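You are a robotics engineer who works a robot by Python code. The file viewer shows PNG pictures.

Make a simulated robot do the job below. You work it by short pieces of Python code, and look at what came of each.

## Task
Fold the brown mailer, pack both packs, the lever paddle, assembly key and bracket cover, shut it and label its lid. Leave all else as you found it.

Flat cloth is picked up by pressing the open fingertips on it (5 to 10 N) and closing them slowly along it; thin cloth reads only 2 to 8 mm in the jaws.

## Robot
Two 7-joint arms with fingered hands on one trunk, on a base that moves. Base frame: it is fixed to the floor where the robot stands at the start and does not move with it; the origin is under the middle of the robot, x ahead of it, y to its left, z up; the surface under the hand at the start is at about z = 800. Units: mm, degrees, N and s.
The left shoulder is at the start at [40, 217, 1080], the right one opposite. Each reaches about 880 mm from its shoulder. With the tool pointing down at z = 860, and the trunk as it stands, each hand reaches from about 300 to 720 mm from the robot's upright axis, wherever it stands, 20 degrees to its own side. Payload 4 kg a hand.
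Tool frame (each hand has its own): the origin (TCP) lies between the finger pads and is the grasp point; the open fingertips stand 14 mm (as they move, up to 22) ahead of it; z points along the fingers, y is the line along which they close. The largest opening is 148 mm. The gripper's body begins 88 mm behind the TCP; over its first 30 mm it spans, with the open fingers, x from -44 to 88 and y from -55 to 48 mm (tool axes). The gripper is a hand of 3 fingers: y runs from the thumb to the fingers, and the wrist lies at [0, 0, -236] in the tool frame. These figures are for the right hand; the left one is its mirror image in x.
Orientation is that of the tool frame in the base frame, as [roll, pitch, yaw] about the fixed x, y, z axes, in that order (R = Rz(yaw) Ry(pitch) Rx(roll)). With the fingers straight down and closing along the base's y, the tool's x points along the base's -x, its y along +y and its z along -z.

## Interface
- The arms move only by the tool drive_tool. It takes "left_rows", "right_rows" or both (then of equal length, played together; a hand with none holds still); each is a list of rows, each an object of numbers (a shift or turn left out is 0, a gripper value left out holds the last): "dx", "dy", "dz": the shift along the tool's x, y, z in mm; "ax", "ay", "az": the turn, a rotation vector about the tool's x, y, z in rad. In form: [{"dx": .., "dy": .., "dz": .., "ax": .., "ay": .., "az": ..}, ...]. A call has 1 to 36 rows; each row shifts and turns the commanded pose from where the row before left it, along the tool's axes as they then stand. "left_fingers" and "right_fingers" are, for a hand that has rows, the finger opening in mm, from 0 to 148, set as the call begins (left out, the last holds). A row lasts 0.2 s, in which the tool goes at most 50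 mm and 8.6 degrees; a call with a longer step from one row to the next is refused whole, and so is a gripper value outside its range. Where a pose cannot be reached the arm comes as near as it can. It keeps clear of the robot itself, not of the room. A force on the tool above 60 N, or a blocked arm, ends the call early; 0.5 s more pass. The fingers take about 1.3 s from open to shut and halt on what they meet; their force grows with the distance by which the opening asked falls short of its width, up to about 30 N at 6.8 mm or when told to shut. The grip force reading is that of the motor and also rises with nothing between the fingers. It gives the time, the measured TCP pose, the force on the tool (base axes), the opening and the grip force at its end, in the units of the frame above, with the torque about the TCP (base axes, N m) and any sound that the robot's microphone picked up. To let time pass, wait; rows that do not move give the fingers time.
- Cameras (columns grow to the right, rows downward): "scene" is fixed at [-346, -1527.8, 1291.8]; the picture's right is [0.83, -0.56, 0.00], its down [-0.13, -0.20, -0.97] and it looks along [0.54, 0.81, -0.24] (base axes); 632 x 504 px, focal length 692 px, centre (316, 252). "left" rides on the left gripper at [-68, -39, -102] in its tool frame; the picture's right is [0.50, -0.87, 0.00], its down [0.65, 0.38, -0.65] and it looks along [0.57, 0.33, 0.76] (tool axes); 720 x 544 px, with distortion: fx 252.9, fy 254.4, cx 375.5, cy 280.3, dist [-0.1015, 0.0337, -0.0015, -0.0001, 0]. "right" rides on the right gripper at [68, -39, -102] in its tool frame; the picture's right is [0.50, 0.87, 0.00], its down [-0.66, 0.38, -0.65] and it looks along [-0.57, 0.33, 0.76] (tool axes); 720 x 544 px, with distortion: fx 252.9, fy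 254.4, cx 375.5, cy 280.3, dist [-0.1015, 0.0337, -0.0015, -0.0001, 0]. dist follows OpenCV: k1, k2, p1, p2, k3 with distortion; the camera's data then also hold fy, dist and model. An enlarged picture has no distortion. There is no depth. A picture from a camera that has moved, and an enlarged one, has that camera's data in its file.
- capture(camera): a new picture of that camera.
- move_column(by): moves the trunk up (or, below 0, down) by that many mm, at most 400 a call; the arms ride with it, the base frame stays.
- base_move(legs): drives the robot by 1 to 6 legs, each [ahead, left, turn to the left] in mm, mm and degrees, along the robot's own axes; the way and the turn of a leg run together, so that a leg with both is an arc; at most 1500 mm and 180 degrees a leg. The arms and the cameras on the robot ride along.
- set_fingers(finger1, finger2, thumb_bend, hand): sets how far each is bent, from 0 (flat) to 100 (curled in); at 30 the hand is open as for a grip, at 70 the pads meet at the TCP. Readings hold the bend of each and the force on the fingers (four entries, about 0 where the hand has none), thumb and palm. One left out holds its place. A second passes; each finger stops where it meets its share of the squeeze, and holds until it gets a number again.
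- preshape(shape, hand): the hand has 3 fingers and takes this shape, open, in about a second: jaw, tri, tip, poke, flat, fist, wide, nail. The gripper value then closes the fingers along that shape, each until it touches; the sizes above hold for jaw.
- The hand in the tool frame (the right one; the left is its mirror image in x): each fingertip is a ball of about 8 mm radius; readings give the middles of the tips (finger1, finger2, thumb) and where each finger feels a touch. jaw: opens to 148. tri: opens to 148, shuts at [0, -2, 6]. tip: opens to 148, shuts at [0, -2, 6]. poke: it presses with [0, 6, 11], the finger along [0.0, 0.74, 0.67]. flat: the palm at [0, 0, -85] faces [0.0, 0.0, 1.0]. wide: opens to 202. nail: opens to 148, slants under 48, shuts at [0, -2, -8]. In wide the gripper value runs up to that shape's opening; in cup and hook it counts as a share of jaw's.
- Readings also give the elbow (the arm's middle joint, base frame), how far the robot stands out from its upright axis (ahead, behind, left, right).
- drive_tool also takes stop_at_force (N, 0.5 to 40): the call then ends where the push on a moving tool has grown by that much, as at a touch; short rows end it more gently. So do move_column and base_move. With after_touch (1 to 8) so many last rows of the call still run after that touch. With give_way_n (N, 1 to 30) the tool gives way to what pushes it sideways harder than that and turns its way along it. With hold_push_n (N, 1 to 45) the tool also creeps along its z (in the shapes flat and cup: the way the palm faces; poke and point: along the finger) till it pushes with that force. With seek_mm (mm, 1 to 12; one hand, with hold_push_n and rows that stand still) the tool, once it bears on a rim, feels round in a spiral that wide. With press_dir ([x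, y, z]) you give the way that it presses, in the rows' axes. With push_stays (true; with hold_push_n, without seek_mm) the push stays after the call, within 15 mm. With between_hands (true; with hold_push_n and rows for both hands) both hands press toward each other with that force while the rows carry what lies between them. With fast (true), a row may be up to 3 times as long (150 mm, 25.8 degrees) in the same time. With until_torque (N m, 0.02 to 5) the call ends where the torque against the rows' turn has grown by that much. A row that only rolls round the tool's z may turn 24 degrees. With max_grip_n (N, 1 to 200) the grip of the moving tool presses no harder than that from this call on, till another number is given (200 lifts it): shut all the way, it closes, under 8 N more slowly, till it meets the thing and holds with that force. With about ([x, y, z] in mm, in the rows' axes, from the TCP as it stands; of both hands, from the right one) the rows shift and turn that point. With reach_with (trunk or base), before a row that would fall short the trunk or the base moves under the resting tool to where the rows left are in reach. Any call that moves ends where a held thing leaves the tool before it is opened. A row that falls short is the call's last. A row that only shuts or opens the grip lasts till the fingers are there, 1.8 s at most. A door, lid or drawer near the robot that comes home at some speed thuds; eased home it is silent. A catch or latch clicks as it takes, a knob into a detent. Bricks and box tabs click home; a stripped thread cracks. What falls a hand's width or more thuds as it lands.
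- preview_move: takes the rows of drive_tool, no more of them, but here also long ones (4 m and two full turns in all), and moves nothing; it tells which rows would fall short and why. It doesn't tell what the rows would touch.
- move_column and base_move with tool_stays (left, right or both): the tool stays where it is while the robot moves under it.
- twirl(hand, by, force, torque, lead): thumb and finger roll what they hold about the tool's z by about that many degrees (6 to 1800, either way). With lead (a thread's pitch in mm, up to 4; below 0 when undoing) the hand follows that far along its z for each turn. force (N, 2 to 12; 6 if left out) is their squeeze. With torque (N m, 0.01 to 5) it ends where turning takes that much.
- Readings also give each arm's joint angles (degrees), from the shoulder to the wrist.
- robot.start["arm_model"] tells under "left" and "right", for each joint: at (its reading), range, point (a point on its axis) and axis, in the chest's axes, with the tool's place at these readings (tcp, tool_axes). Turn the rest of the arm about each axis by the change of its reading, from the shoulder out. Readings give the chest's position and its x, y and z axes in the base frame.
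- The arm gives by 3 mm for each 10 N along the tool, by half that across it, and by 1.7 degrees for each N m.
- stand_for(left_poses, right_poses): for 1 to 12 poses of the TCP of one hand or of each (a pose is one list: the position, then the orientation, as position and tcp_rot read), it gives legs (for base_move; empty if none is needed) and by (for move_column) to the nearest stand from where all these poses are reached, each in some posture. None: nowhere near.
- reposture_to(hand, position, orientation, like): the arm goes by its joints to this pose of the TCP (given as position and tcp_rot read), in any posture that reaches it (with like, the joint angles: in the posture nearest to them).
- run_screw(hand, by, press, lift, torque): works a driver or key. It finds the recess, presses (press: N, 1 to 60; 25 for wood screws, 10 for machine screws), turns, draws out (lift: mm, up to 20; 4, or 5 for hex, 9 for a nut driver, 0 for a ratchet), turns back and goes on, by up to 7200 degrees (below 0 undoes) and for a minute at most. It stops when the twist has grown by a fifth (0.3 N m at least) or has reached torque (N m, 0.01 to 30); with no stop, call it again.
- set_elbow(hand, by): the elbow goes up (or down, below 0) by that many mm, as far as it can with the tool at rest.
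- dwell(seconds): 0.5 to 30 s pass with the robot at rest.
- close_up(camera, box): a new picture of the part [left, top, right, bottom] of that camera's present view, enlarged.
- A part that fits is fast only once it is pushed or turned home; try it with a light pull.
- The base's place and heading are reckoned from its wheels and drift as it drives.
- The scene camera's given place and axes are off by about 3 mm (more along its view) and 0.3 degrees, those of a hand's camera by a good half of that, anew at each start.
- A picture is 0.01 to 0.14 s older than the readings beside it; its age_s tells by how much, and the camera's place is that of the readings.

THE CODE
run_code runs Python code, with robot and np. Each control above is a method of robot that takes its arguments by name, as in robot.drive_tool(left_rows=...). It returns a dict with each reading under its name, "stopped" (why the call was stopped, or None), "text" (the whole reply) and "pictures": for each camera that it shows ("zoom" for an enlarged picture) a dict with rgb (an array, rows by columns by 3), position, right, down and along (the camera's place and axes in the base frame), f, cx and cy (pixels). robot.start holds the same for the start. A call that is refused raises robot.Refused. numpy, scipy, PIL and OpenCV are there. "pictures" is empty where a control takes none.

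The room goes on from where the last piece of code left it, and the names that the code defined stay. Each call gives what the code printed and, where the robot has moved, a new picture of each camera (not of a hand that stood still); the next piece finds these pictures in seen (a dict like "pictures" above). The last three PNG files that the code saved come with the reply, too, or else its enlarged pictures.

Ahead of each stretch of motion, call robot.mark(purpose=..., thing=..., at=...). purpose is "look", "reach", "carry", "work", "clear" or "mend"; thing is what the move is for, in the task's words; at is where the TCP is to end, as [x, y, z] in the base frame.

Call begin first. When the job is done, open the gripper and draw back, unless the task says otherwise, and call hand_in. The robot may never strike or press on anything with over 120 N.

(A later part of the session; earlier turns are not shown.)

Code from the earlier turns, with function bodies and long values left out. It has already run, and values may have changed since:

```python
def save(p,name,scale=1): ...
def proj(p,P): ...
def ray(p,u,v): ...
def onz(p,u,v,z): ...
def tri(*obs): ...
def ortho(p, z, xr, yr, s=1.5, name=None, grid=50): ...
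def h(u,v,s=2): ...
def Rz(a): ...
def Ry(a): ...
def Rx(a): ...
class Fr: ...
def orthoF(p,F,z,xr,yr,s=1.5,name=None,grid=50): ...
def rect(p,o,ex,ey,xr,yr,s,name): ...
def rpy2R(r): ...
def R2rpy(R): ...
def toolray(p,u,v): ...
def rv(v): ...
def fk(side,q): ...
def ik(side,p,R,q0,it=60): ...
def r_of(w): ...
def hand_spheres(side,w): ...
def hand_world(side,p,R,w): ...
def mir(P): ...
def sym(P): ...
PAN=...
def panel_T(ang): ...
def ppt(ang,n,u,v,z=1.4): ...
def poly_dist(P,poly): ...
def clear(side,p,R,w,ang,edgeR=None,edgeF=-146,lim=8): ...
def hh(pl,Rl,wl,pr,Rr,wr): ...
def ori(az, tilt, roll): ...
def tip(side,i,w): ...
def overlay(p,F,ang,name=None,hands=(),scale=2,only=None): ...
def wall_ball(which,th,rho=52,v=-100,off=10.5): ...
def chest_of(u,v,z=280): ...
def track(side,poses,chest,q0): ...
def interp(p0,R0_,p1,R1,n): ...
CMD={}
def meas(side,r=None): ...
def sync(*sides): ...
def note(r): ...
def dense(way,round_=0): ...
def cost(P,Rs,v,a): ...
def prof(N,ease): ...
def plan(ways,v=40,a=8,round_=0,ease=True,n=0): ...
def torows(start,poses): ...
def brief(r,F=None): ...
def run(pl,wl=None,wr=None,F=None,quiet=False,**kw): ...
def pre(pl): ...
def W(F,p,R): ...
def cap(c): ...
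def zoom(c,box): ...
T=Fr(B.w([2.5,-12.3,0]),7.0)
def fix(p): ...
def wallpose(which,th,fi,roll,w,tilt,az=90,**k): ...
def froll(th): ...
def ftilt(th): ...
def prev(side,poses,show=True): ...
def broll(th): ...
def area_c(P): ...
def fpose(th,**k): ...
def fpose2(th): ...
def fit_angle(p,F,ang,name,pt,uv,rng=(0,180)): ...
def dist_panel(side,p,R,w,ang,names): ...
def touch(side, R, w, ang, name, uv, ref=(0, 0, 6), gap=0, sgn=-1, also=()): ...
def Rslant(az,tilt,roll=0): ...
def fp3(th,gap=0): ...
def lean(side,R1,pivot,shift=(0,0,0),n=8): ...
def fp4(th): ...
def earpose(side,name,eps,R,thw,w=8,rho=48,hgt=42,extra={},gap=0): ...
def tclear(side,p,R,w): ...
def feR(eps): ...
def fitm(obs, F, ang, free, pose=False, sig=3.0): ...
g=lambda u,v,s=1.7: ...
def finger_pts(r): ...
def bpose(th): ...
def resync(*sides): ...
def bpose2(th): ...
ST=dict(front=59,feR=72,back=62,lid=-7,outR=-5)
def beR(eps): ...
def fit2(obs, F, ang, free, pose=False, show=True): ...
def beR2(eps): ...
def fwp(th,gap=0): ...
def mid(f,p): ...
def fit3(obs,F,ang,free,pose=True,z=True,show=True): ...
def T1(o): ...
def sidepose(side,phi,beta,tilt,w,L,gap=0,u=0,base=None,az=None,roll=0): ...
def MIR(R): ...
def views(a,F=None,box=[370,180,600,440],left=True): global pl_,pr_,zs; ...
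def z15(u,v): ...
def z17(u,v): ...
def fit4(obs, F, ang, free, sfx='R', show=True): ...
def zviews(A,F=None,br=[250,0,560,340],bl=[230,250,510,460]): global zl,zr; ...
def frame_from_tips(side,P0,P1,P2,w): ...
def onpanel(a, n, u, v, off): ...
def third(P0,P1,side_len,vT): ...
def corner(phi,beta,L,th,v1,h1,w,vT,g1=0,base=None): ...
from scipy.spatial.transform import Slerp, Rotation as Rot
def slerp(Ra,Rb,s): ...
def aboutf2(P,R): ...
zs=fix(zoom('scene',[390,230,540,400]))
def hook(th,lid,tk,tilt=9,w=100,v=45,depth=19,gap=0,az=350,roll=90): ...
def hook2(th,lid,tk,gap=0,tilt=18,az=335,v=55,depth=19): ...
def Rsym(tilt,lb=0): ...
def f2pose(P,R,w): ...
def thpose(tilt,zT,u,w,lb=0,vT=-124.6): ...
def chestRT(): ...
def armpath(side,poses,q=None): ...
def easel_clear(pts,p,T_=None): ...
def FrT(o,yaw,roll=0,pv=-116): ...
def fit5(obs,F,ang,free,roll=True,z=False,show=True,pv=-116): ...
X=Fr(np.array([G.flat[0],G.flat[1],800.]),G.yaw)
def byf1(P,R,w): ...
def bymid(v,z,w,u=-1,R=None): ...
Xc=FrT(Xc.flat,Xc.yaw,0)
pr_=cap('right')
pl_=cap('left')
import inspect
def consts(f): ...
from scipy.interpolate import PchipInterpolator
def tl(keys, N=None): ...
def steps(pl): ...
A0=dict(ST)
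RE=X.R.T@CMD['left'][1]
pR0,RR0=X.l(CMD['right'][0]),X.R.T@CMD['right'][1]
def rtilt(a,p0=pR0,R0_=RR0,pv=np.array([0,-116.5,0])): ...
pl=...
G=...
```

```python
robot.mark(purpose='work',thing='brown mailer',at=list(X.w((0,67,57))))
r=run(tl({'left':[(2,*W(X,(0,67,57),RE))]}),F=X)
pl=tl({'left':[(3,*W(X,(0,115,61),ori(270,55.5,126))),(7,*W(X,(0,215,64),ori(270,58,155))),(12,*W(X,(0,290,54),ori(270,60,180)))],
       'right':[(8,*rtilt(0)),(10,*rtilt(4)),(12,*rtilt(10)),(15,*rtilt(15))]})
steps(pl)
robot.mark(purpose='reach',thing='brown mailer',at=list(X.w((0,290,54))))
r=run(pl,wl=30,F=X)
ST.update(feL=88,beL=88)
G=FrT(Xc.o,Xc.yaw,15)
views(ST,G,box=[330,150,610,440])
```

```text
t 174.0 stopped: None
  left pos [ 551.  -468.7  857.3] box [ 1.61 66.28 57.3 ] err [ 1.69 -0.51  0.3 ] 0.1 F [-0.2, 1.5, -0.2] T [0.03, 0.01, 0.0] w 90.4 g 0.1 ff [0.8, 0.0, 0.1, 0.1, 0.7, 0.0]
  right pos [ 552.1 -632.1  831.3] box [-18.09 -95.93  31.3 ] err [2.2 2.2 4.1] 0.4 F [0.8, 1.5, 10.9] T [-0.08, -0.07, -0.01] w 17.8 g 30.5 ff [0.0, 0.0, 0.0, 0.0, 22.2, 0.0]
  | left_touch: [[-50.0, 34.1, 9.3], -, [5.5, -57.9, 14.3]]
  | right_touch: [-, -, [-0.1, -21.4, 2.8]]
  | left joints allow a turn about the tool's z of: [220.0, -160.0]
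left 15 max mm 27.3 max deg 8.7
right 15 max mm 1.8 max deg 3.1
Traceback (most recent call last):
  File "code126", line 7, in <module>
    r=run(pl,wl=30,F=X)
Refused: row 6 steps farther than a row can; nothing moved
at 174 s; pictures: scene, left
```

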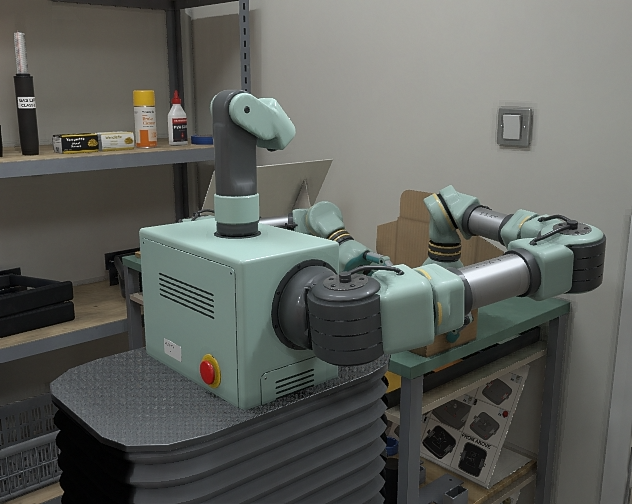

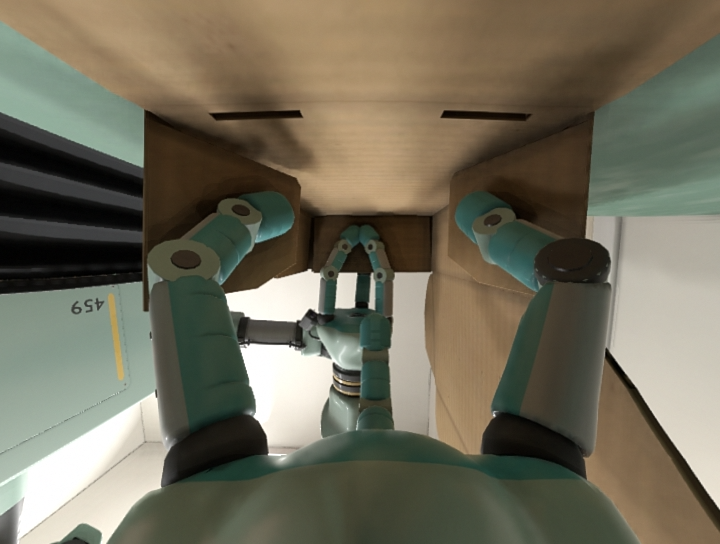

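```python
print(X.l(CMD['left'][0]).round(1),X.l(CMD['right'][0]).round(1))
pl=tl({'left':[(3,*W(X,(0,112,61),ori(270,55.5,126))),(8,*W(X,(0,222,64),ori(270,58,158))),(13,*W(X,(0,290,54),ori(270,60,180)))],
       'right':[(9,*rtilt(0)),(11,*rtilt(4)),(13,*rtilt(10)),(16,*rtilt(15))]})
steps(pl)
robot.mark(purpose='reach',thing='brown mailer',at=list(X.w((0,290,54))))
r=run(pl,wl=30,F=X)
ST.update(feL=88,beL=88)
G=FrT(Xc.o,Xc.yaw,15)
views(ST,G,box=[330,150,610,440])
```

```text
[ 0. 67. 57.] [-20.5 -97.8  27.2]
left 16 max mm 24.3 max deg 7.5
right 16 max mm 1.8 max deg 3.1
t 177.6 stopped: None
  left pos [ 521.8 -247.3  854.5] box [  0.82 289.6   54.5 ] err [ 0.86 -0.29  0.5 ] 0.2 F [-0.5, 0.8, 1.1] T [0.02, 0.01, 0.01] w 30.1 g 0.1 ff [0.0, 0.0, 0.1, 0.0, 0.1, 0.0]
  right pos [ 553.4 -638.9  835.4] box [ -17.66 -102.84   35.4 ] err [2.52 3.01 4.3 ] 0.5 F [1.9, 3.8, 10.5] T [-0.11, -0.04, -0.01] w 16.9 g 29.9 ff [0.5, 0.0, 0.0, 0.0, 21.4, 0.0]
  | right_touch: [[23.2, 0.0, -23.7], -, [-0.3, -18.9, 2.6]]
  | left joints allow a turn about the tool's z of: [230.0, -110.0]
  | right joints allow a turn about the tool's z of: [70.0, -310.0]
at 178 s; pictures: scene, right, left, a_right.png, a_left.png, a_scene.png
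```

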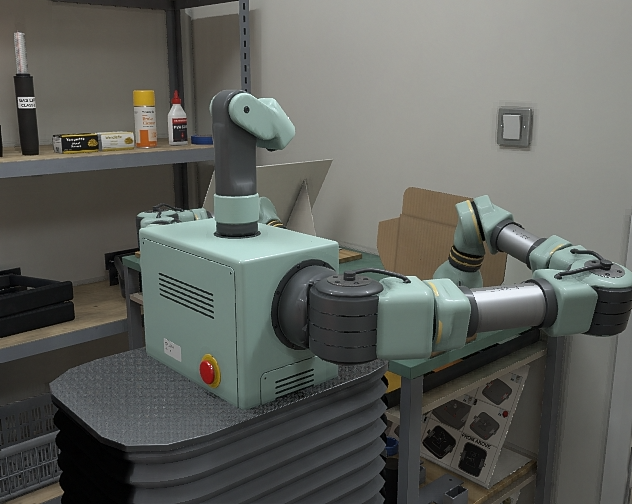

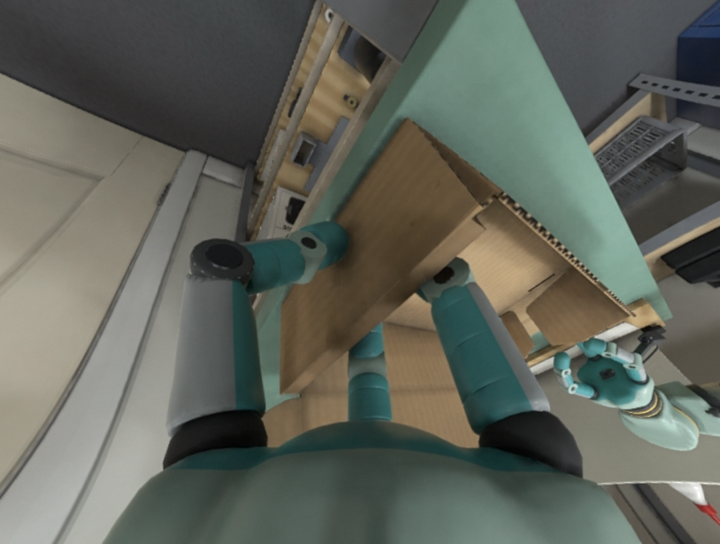

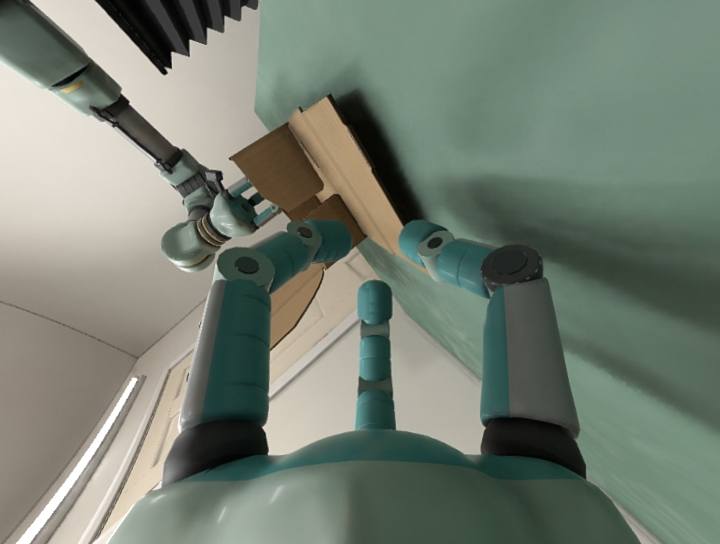

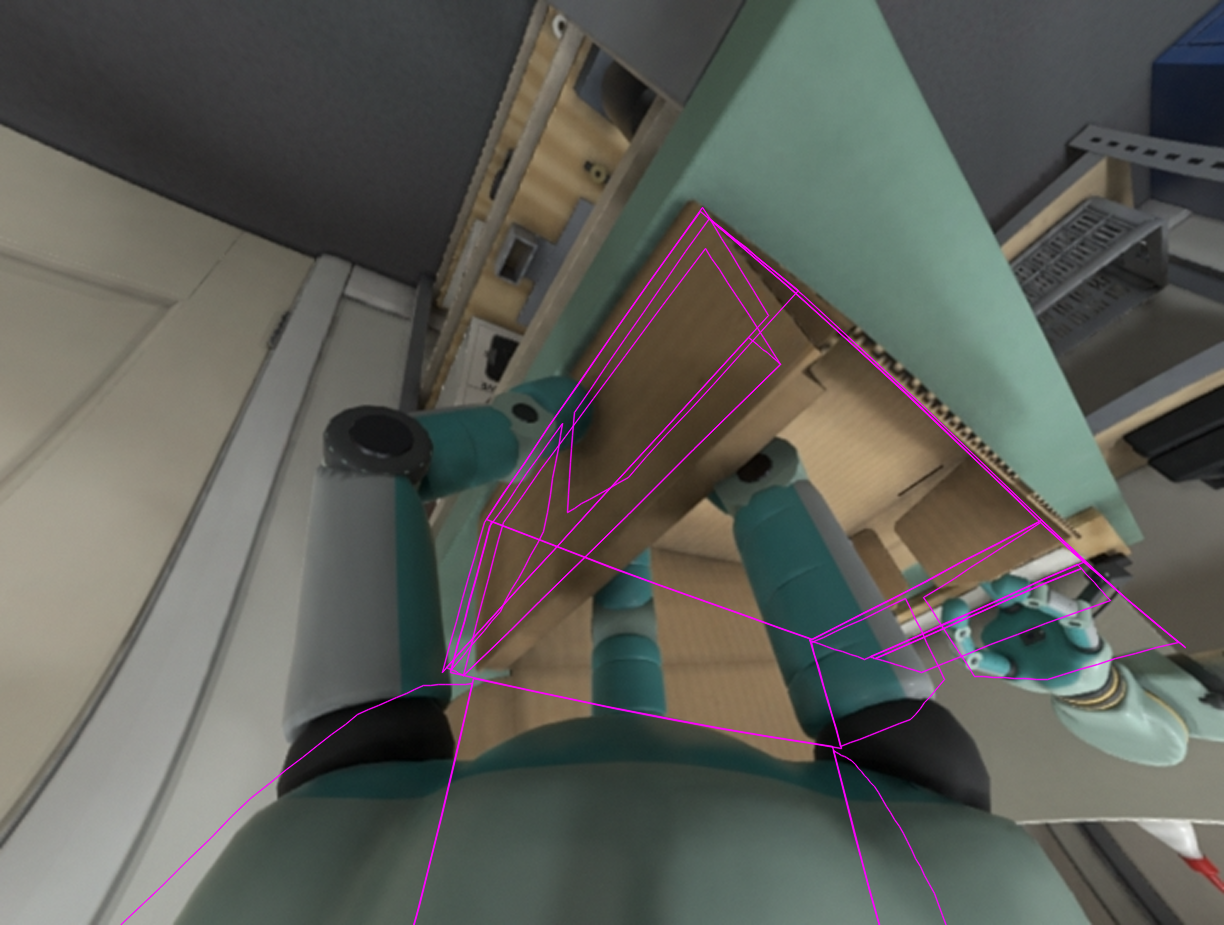

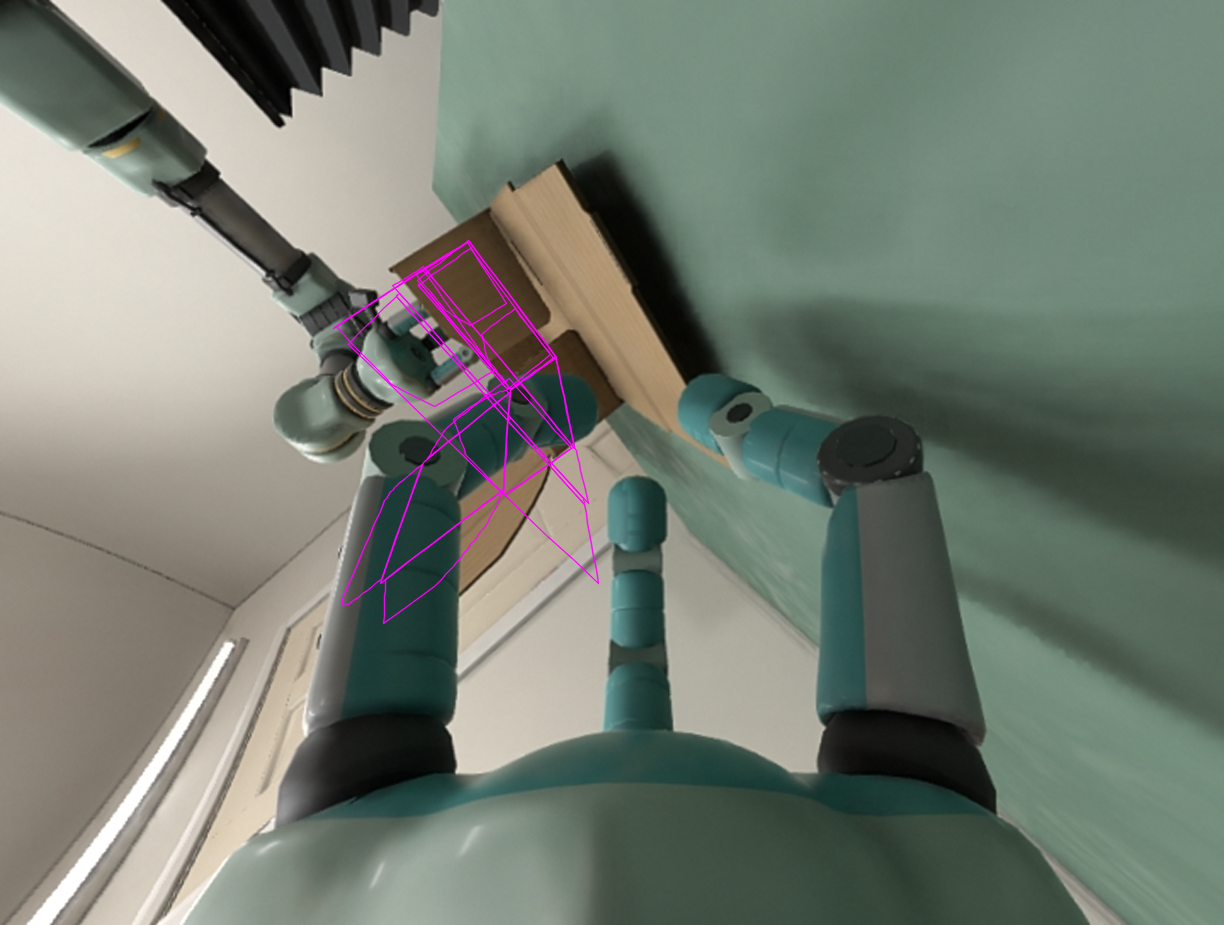

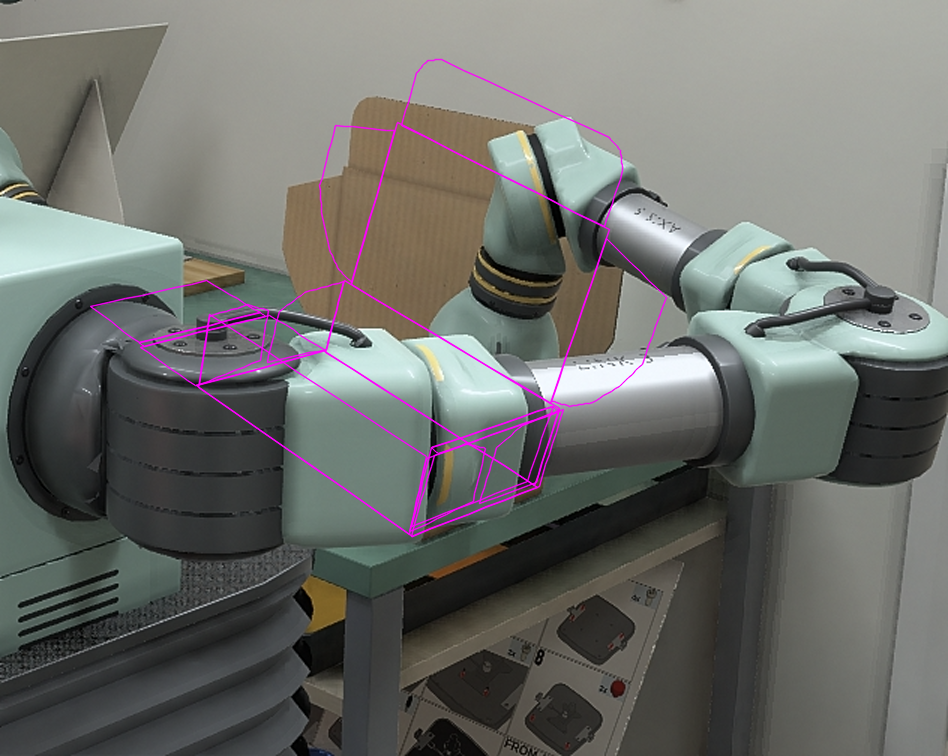

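```python
print({k:np.array(v[2]).round(1).tolist() for k,v in PAN.items() if k in('inL','outL','feL')})
zl=zoom('left',[200,70,440,300]); save(zl,'z1.png'); print(zl['rgb'].shape)
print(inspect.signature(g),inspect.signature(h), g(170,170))
```

```text
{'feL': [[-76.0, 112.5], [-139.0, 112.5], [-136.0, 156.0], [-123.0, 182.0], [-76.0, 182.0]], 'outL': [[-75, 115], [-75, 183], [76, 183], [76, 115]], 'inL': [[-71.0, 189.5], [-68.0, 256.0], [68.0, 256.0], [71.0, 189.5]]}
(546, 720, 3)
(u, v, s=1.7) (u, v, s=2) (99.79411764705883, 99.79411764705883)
at 178 s; pictures: z1.png
```

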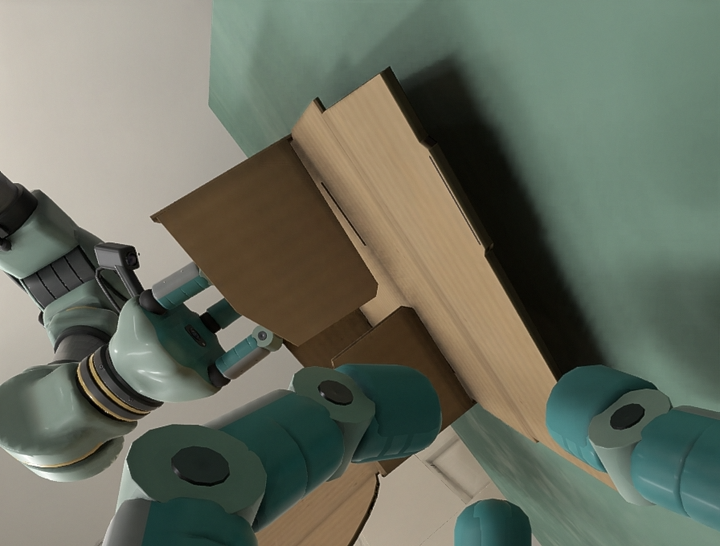

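```python
obs=[(zl,'inL',(-68,256,2.8),(383,71)),(zl,'outL',(-75,183,2.8),(314,99)),(zl,'feL',(-76,112.5,0),(291,140)),(zl,'feL',(-139,112.5,0),(154,215)),
     (zl,'feL',(-76,179,0),(378,285)),(zl,'feL',(-123,182,0),(298,345)),(zl,'beL',(76,179,0),(412,308)),(zl,'beL',(76,112.5,0),(473,401)),(zl,'floor',(-54,109.5,2.8),(322,183)),(zl,'floor',(-24,109.5,2.8),(366,245)),
     (zs,'lid',(286,104,2.8),z15(344,168)),(zs,'dustL',(275,163,2.8),z15(288,186))]
A,G=fit5(obs[:-1],FrT(Xc.o,Xc.yaw,3),dict(ST,outL=-1),['feL','beL','outL','front','lid'])
overlay(zl,G,A,'z1.png',scale=1.5)
print(G.w(ppt(A,'inL',0,256,0))-X.o)
```

```text
{'feL': 84.4, 'beL': 80.6, 'outL': -0.3, 'front': 84.2, 'lid': -2.3} [-2.3 -4.7  0.3  2. ] T [ -11.9 -162.4    1.7] 7.6 res [ 0.4 -0.3 -0.7  3.5 -1.3 -2.8  3.3 -1.3  0.1 -0.4 -0.2 -1.5 -0.2  0.2  2.   2.4 -0.1  1.1 -1.6  0.2 -0.1 -1.3]
[-35.74 248.52  13.79]
at 178 s; pictures: z1.png
```

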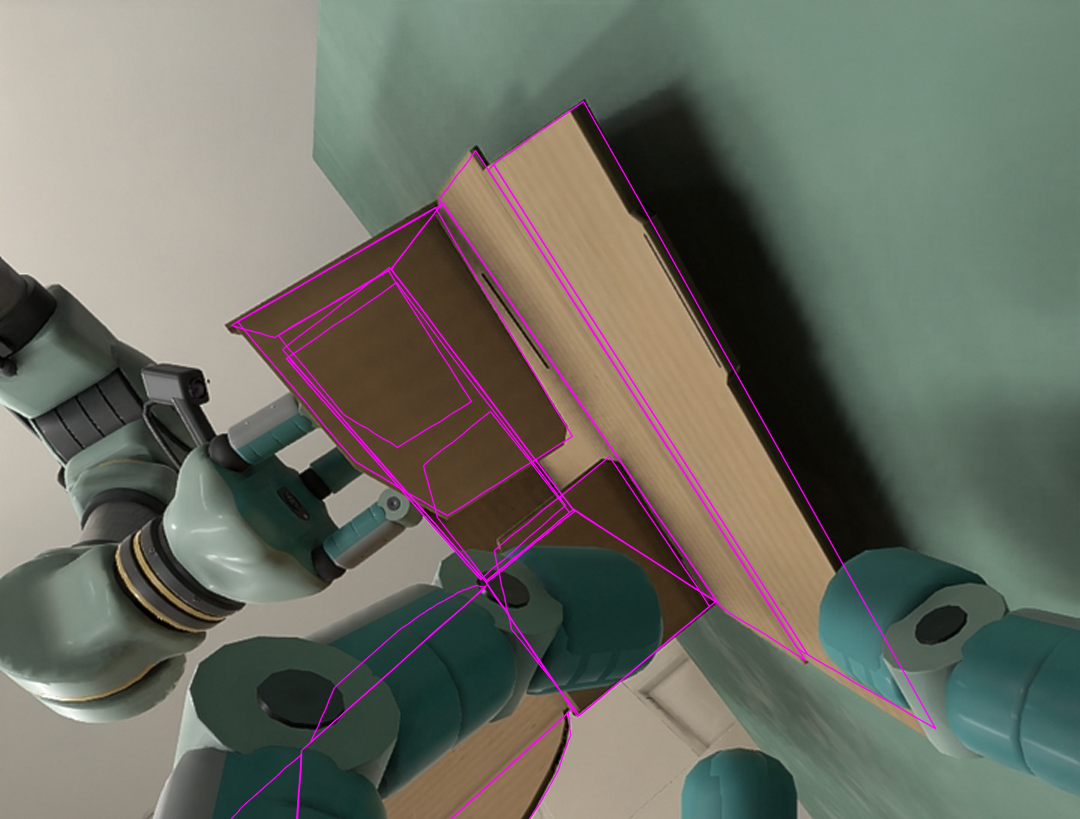

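```python
ST.update(feL=84,beL=81,front=84.5)
pR1,RR1=X.l(CMD['right'][0]),X.R.T@CMD['right'][1]
def rt2(a,sh=(0,0,0)):
    M=Rx(a); pv=np.array([0,-121,0.]); return W(X,pv+M@(pR1-pv)+np.array(sh),M@RR1)
pl=tl({'right':[(3,*rt2(6,(1,4,2.2))),(6,*rt2(13,(2,7,2.4)))]}); steps(pl); pre(pl)
robot.mark(purpose='work',thing='brown mailer',at=list(pl['right'][-1][0]))
r=run(pl,F=X)
G=FrT(Xc.o,Xc.yaw,14)
views(ST,G,box=[330,150,610,440])
```

```text
right 6 max mm 1.7 max deg 2.9
6 rows; preview: every row is in reach
right fingertips at the last pose, as now bent (base frame): [[551.0, -643.0, 829.0], [559.0, -642.0, 829.0], [558.0, -660.0, 823.0]]
t 179.2 stopped: None
  left pos [ 521.8 -247.5  854.6] box [  0.79 289.4   54.6 ] err [ 0.86 -0.49  0.6 ] 0.2 F [0.0, 0.5, 0.2] T [0.0, 0.03, 0.01] w 30.1 g 0.1 ff [0.1, 0.1, 0.0, 0.0, 0.0, 0.0]
  right pos [ 555.1 -641.9  837.2] box [ -16.36 -106.03   37.2 ] err [2.19 0.15 1.01] 0.7 F [-0.4, -1.1, 4.5] T [-0.21, -0.03, 0.01] w 16.8 g 29.9 ff [1.2, 0.2, 0.0, 0.0, 24.3, 0.1]
  | right_touch: [[26.3, 3.6, -32.5], [-25.6, 1.4, -31.4], [0.4, -19.5, 2.7]]
  | right joints allow a turn about the tool's z of: [70.0, -300.0]
at 179 s; pictures: scene, right, a_right.png, a_left.png, a_scene.png
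```

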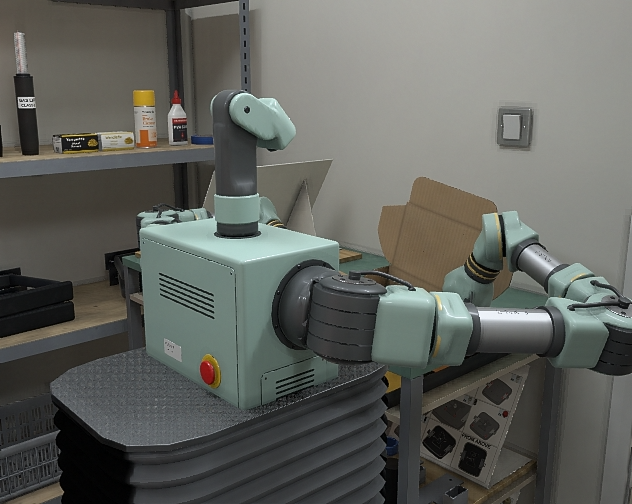

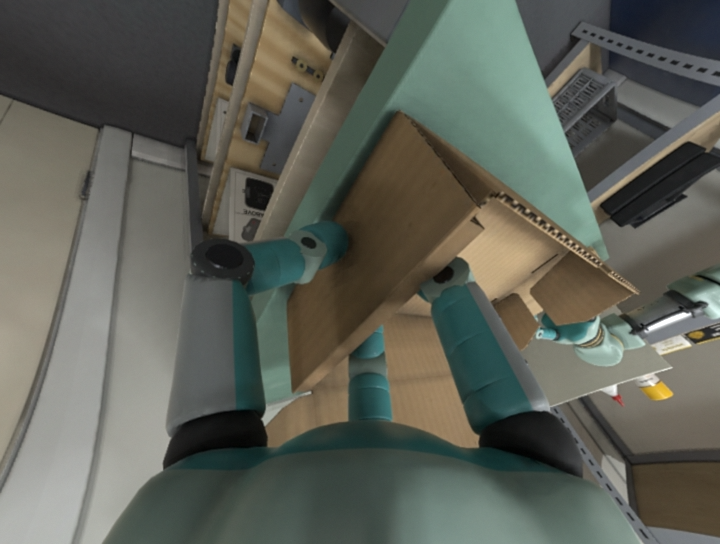

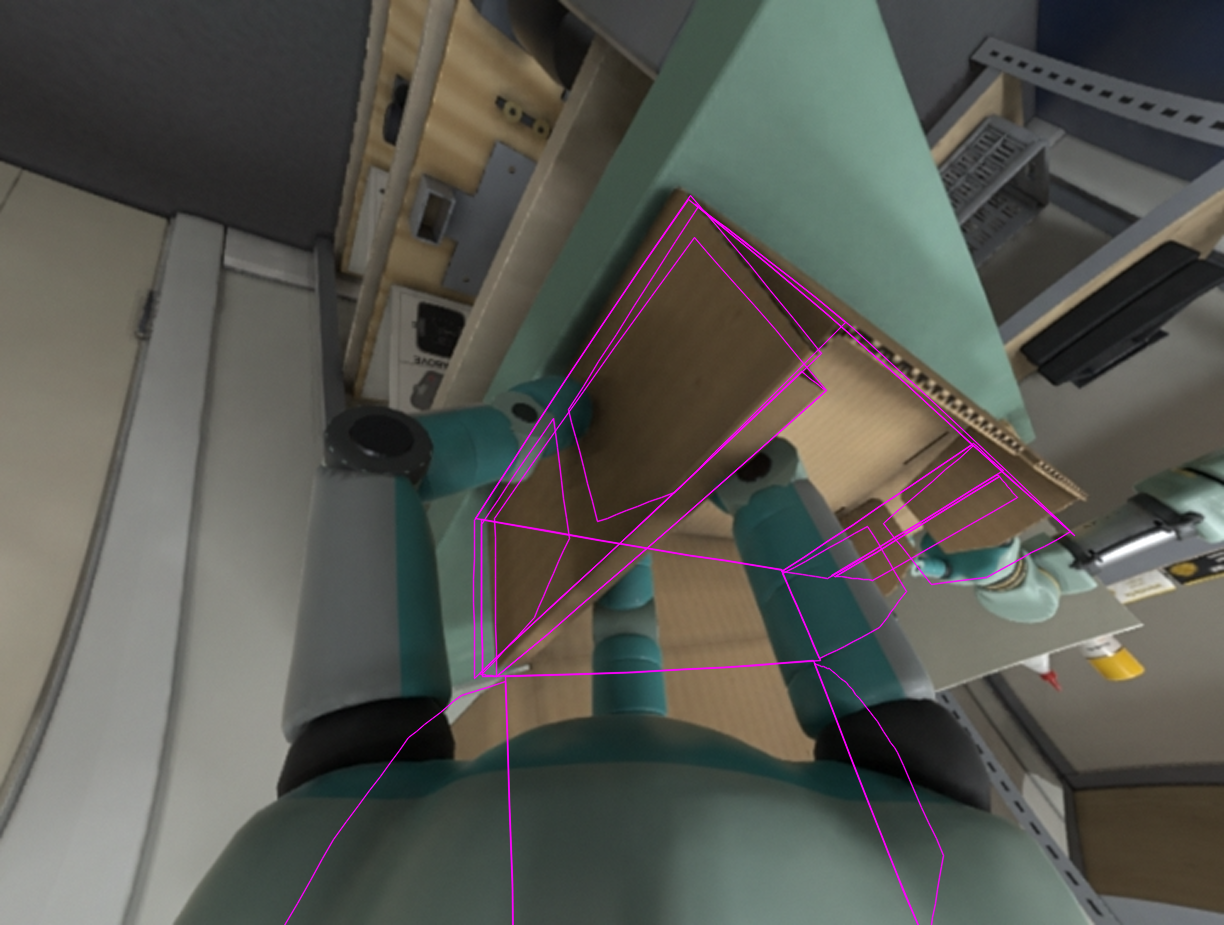

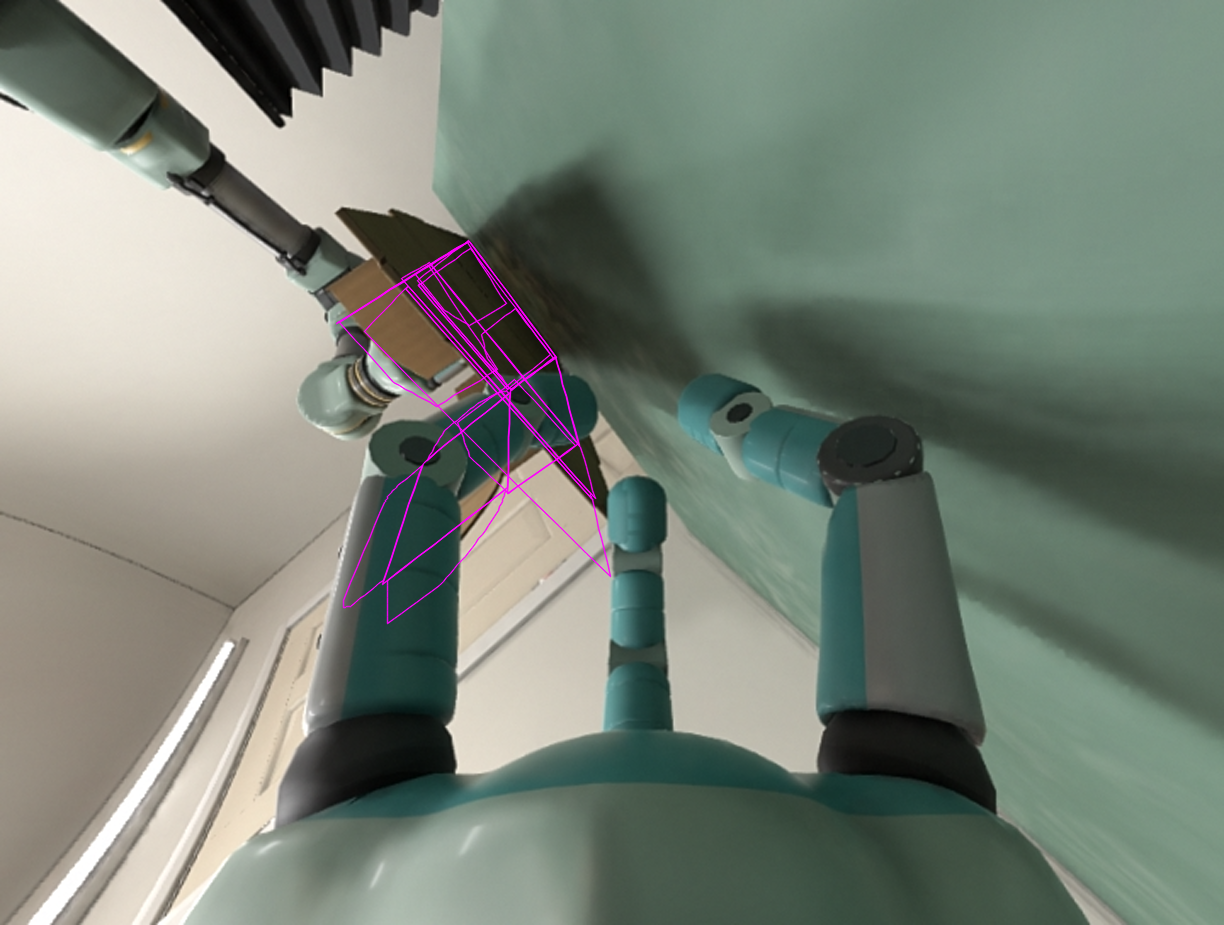

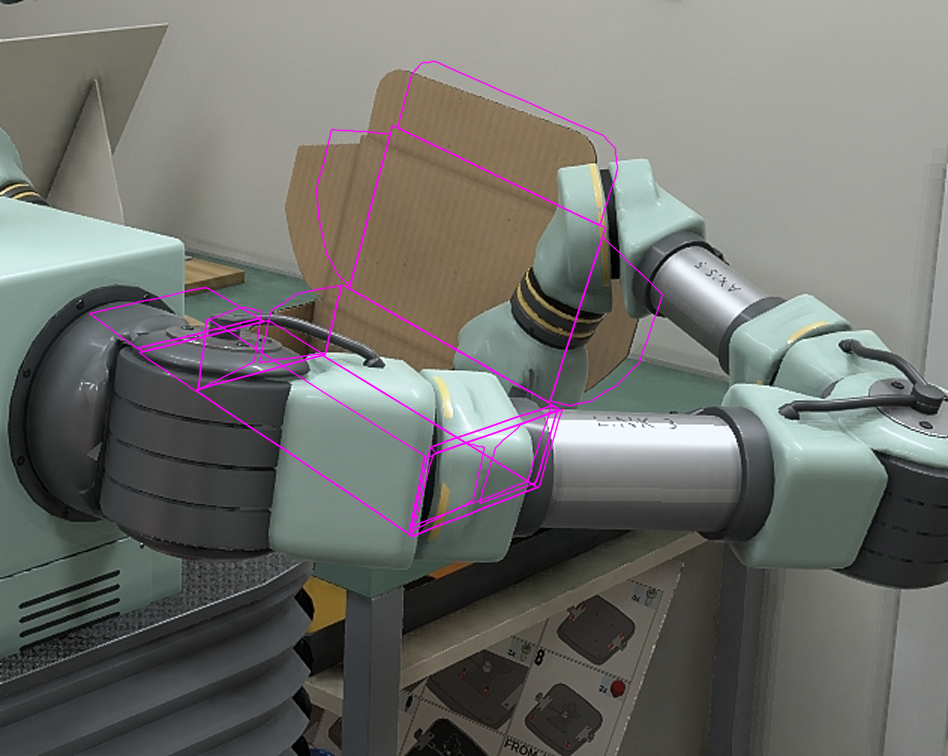

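```python
obs=[(pl_,'inL',(-68,256,1.4),g(338,210)),(pl_,'outL',(-75,183,1.4),g(392,211)),(pr_,'outR',(-75,-115,0),g(680,190)),(pr_,'front',(-141,112.5,1.4),g(1086,497)),(pr_,'outR',(-75,-183,0),g(815,352)),(pr_,'outR',(76,-183,0),g(498,672)),
     (zs,'lid',(286,104,2.8),z15(360,136))]
A,G=fit5(obs,FrT(Xc.o,Xc.yaw,12),dict(ST,outL=-1),['outL','lid'])
overlay(pl_,G,A,'a_left.png',scale=1.7);overlay(pr_,G,A,'a_right.png',scale=1.7);overlay(zs,G,A,'a_scene.png',scale=1.5)
for uv in [(-68,256),(0,256),(68,256)]: print(X.l(G.w(ppt(A,'inL',*uv,0))).round(0))
for uv in [(-75,-117),(75,-117)]: print('T',T.l(G.w(np.array([*uv,0.]))).round(0))
```

```text
{'outL': 1.1, 'lid': -2.4} [-8.5  1.7  4.1 10.8] T [ -18.1 -156.     1.7] 11.4 res [ 0.4  0.5  0.1  0.  -1.  -2.7  1.8 -0.2  0.8  3.4  0.7  0.2 -0.1 -0.7]
[-94. 245.  74.]
[-26. 250.  74.]
[ 42. 255.  74.]
T [ -84. -278.    2.]
T [  66. -267.    2.]
at 179 s; pictures: a_left.png, a_right.png, a_scene.png
```

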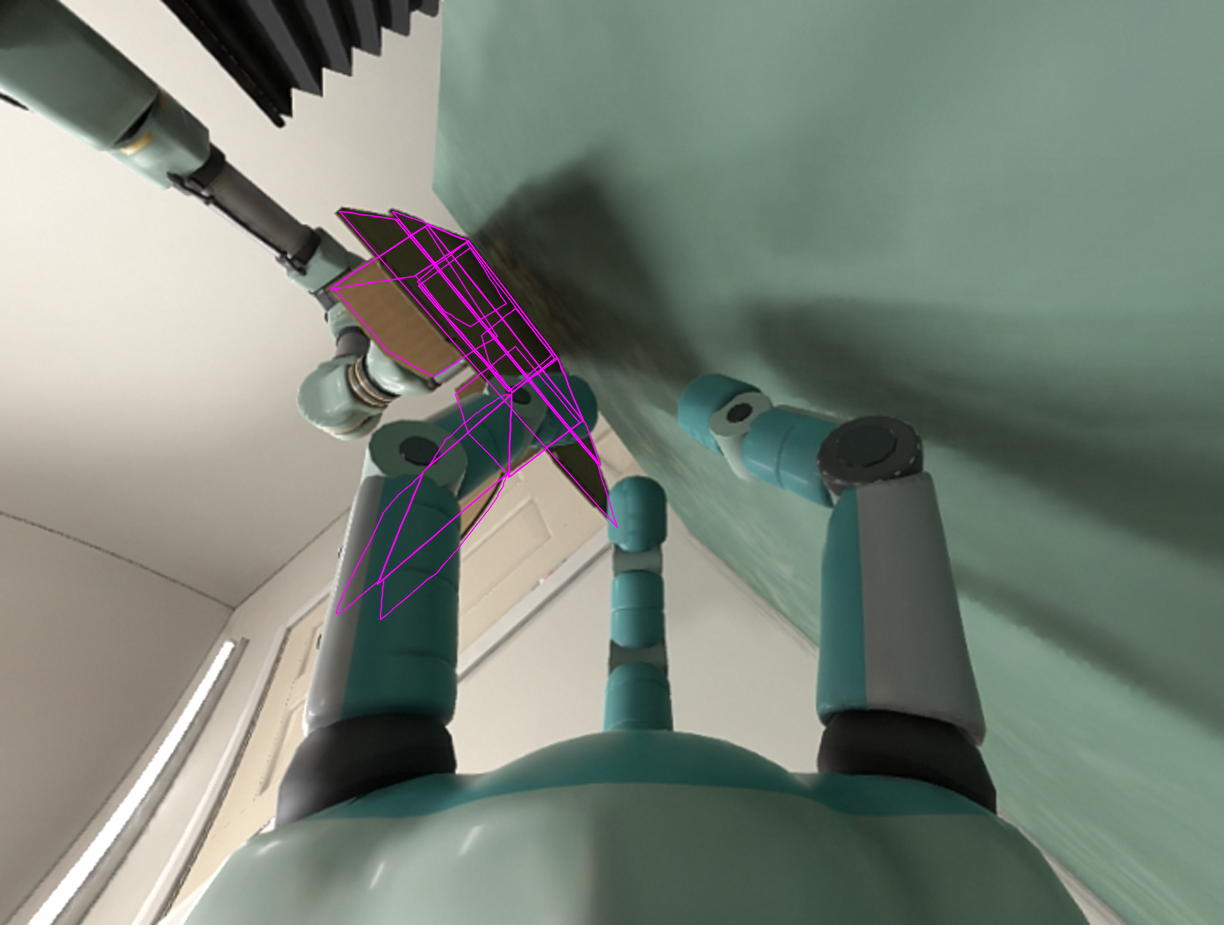

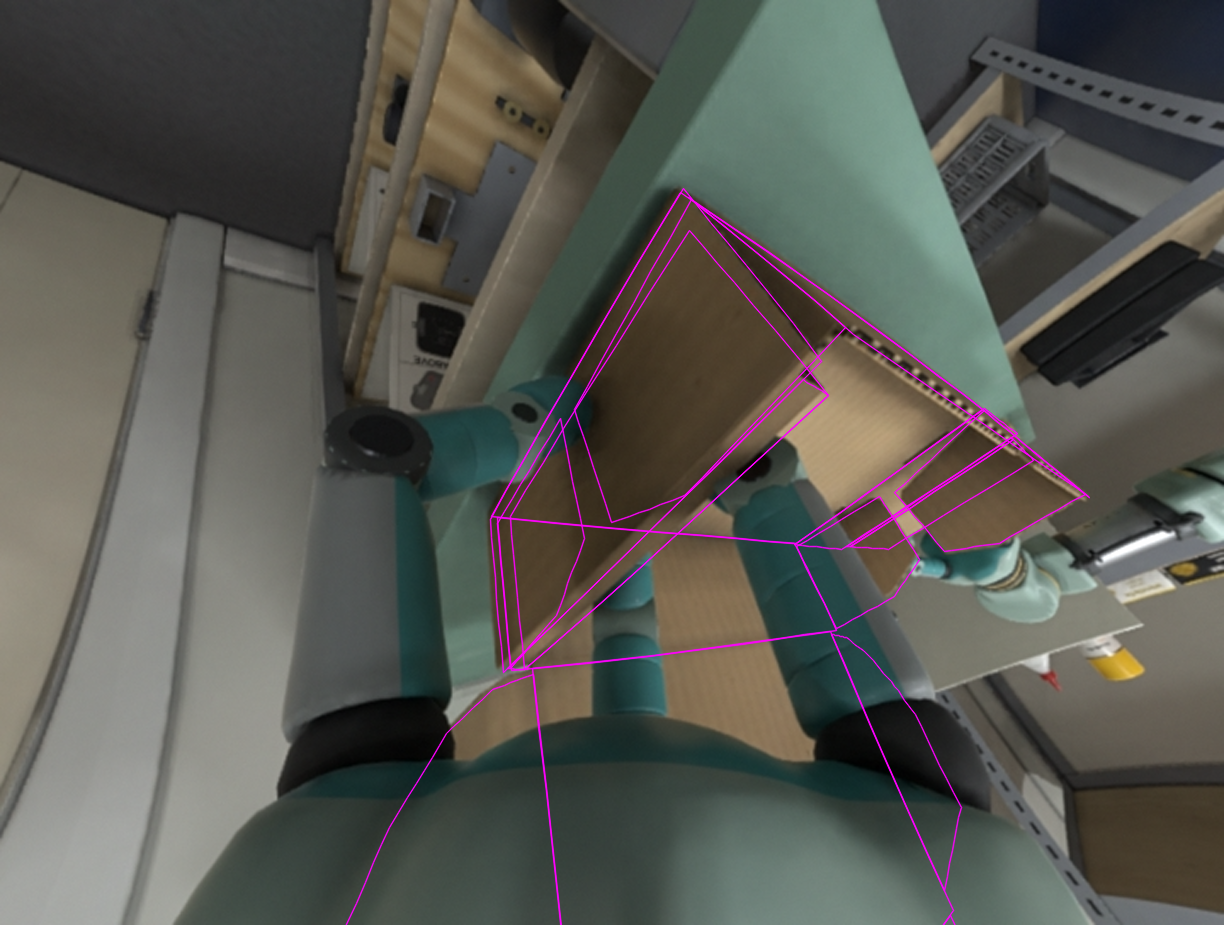

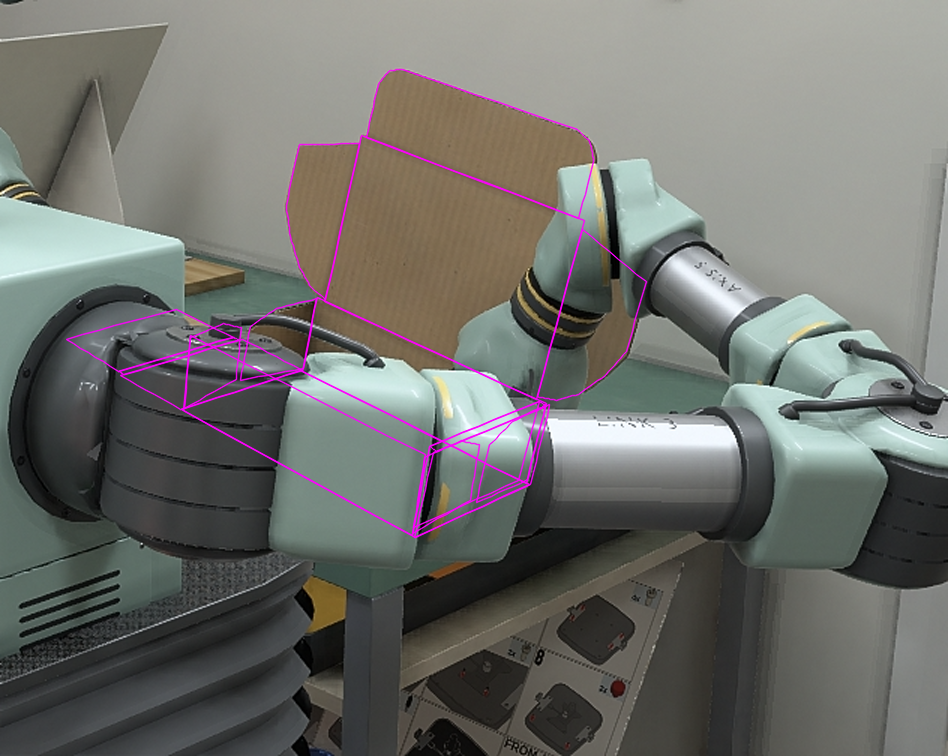

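```python
o=np.array(G.flat); o[2]=800
Y0=Fr(o,11.4); X=Fr(Y0.w((0,13,0)),11.4); Xc=Fr(X.o+np.array([0,0,1.7]),11.4)
pR2,RR2=Y0.l(CMD['right'][0]),Y0.R.T@CMD['right'][1]
def rt3(a,sh=(0,0,0)):
    M=Rx(a); pv=np.array([0,-117,0.]); return W(Y0,pv+M@(pR2-pv)+np.array(sh),M@RR2)
RU=ori(270,61,180)
print(X.l(CMD['left'][0]).round(0))
pl=tl({'left':[(3,*W(X,(-1,252,48),RU)),(6,*W(X,(0,236,48),RU)),(9,*W(X,(0,232,48),RU))],
       'right':[(3,*rt3(0)),(6,*rt3(-6,(0,6,0))),(10,*rt3(-15,(0,13,-0.5)))]}); steps(pl); pre(pl)
print([tclear('left',p,R,30) for p,R in pl['left']])
for t in (-4,0):
  for w in (70,80):
    r_=(w+16)/2; R=ori(90,t,0); p=np.array([0,-125.5,0])-R@tip('right',2,w); p[2]=10.8-(R@tip('right',0,w))[2]
    print(t,w,p.round(1),clear('right',p,R,w,ST,lim=12))
robot.mark(purpose='work',thing='brown mailer',at=list(pl['left'][-1][0]))
r=run(pl,F=X)
ST['outL']=32
views(ST,Xc,box=[330,150,610,440])
```

```text
[ 29. 274.  54.]
left 10 max mm 17.1 max deg 2.0
right 10 max mm 4.2 max deg 3.0
10 rows; preview: every row is in reach
left fingertips at the last pose, as now bent (base frame): [[486.0, -309.0, 855.0], [524.0, -302.0, 856.0], [501.0, -289.0, 826.0]]
right fingertips at the last pose, as now bent (base frame): [[547.0, -624.0, 825.0], [555.0, -622.0, 825.0], [554.0, -642.0, 824.0]]
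[None, None, None, None, None, None, None, None, None, None]
-4 70 [  0.  -82.2  18.3] {'floor': (0.0, 'f1d'), 'back': (8.1, 'f2p'), 'lid': (10.0, 'f2p'), 'feR': (3.7, 'thm'), 'beR': (2.5, 'thm'), 'outR': (-0.9, 'thm'), 'spR': (8.3, 'thp'), 'inR': (5.5, 'thm'), 'table': (2.8, 'f1d')}
-4 80 [  0.  -77.2  18.5] {'floor': (0.0, 'f1d'), 'front': (11.2, 'f1p'), 'back': (6.0, 'f2p'), 'lid': (7.4, 'f2p'), 'feR': (3.7, 'thm'), 'beR': (2.5, 'thm'), 'outR': (-0.9, 'thm'), 'spR': (6.5, 'thp'), 'inR': (5.5, 'thm'), 'table': (2.8, 'f1d')}
0 70 [  0.  -82.5  16.8] {'floor': (0.0, 'f1d'), 'back': (8.1, 'f2p'), 'lid': (9.7, 'f2p'), 'feR': (4.6, 'thd'), 'beR': (3.9, 'thm'), 'outR': (0.6, 'thm'), 'spR': (10.1, 'thp'), 'inR': (7.0, 'thm'), 'table': (2.8, 'f1d')}
0 80 [  0.  -77.5  16.8] {'floor': (0.0, 'f1d'), 'front': (11.2, 'f1p'), 'back': (6.0, 'f2p'), 'lid': (7.2, 'f2p'), 'feR': (4.6, 'thd'), 'beR': (3.9, 'thm'), 'outR': (0.6, 'thm'), 'spR': (7.4, 'thp'), 'inR': (7.0, 'thm'), 'table': (2.8, 'f1d')}
t 181.8 stopped: None
  left pos [ 502.7 -294.8  849.9] box [  1.7  230.67  49.9 ] err [ 1.93 -0.97  1.9 ] 0.1 F [-1.0, 1.5, 0.1] T [-0.01, -0.07, -0.01] w 30.6 g 0.0 ff [0.8, 0.1, 0.0, 0.0, 0.1, 0.0]
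  right pos [ 551.1 -619.8  836.3] box [-15.09 -97.48  36.3 ] err [2.54 0.67 4.52] 0.3 F [1.6, -3.0, 6.7] T [0.0, 0.03, -0.06] w 16.8 g 29.9 ff [0.1, 0.0, 0.1, 0.0, 22.7, 0.1]
  | left_touch: [[-45.5, 34.6, -39.5], -, -]
  | right_touch: [-, -, [-0.4, -19.2, 3.2]]
  | left joints allow a turn about the tool's z of: [250.0, -100.0]
  | right joints allow a turn about the tool's z of: [70.0, -310.0]
at 182 s; pictures: scene, right, left, a_right.png, a_left.png, a_scene.png
```

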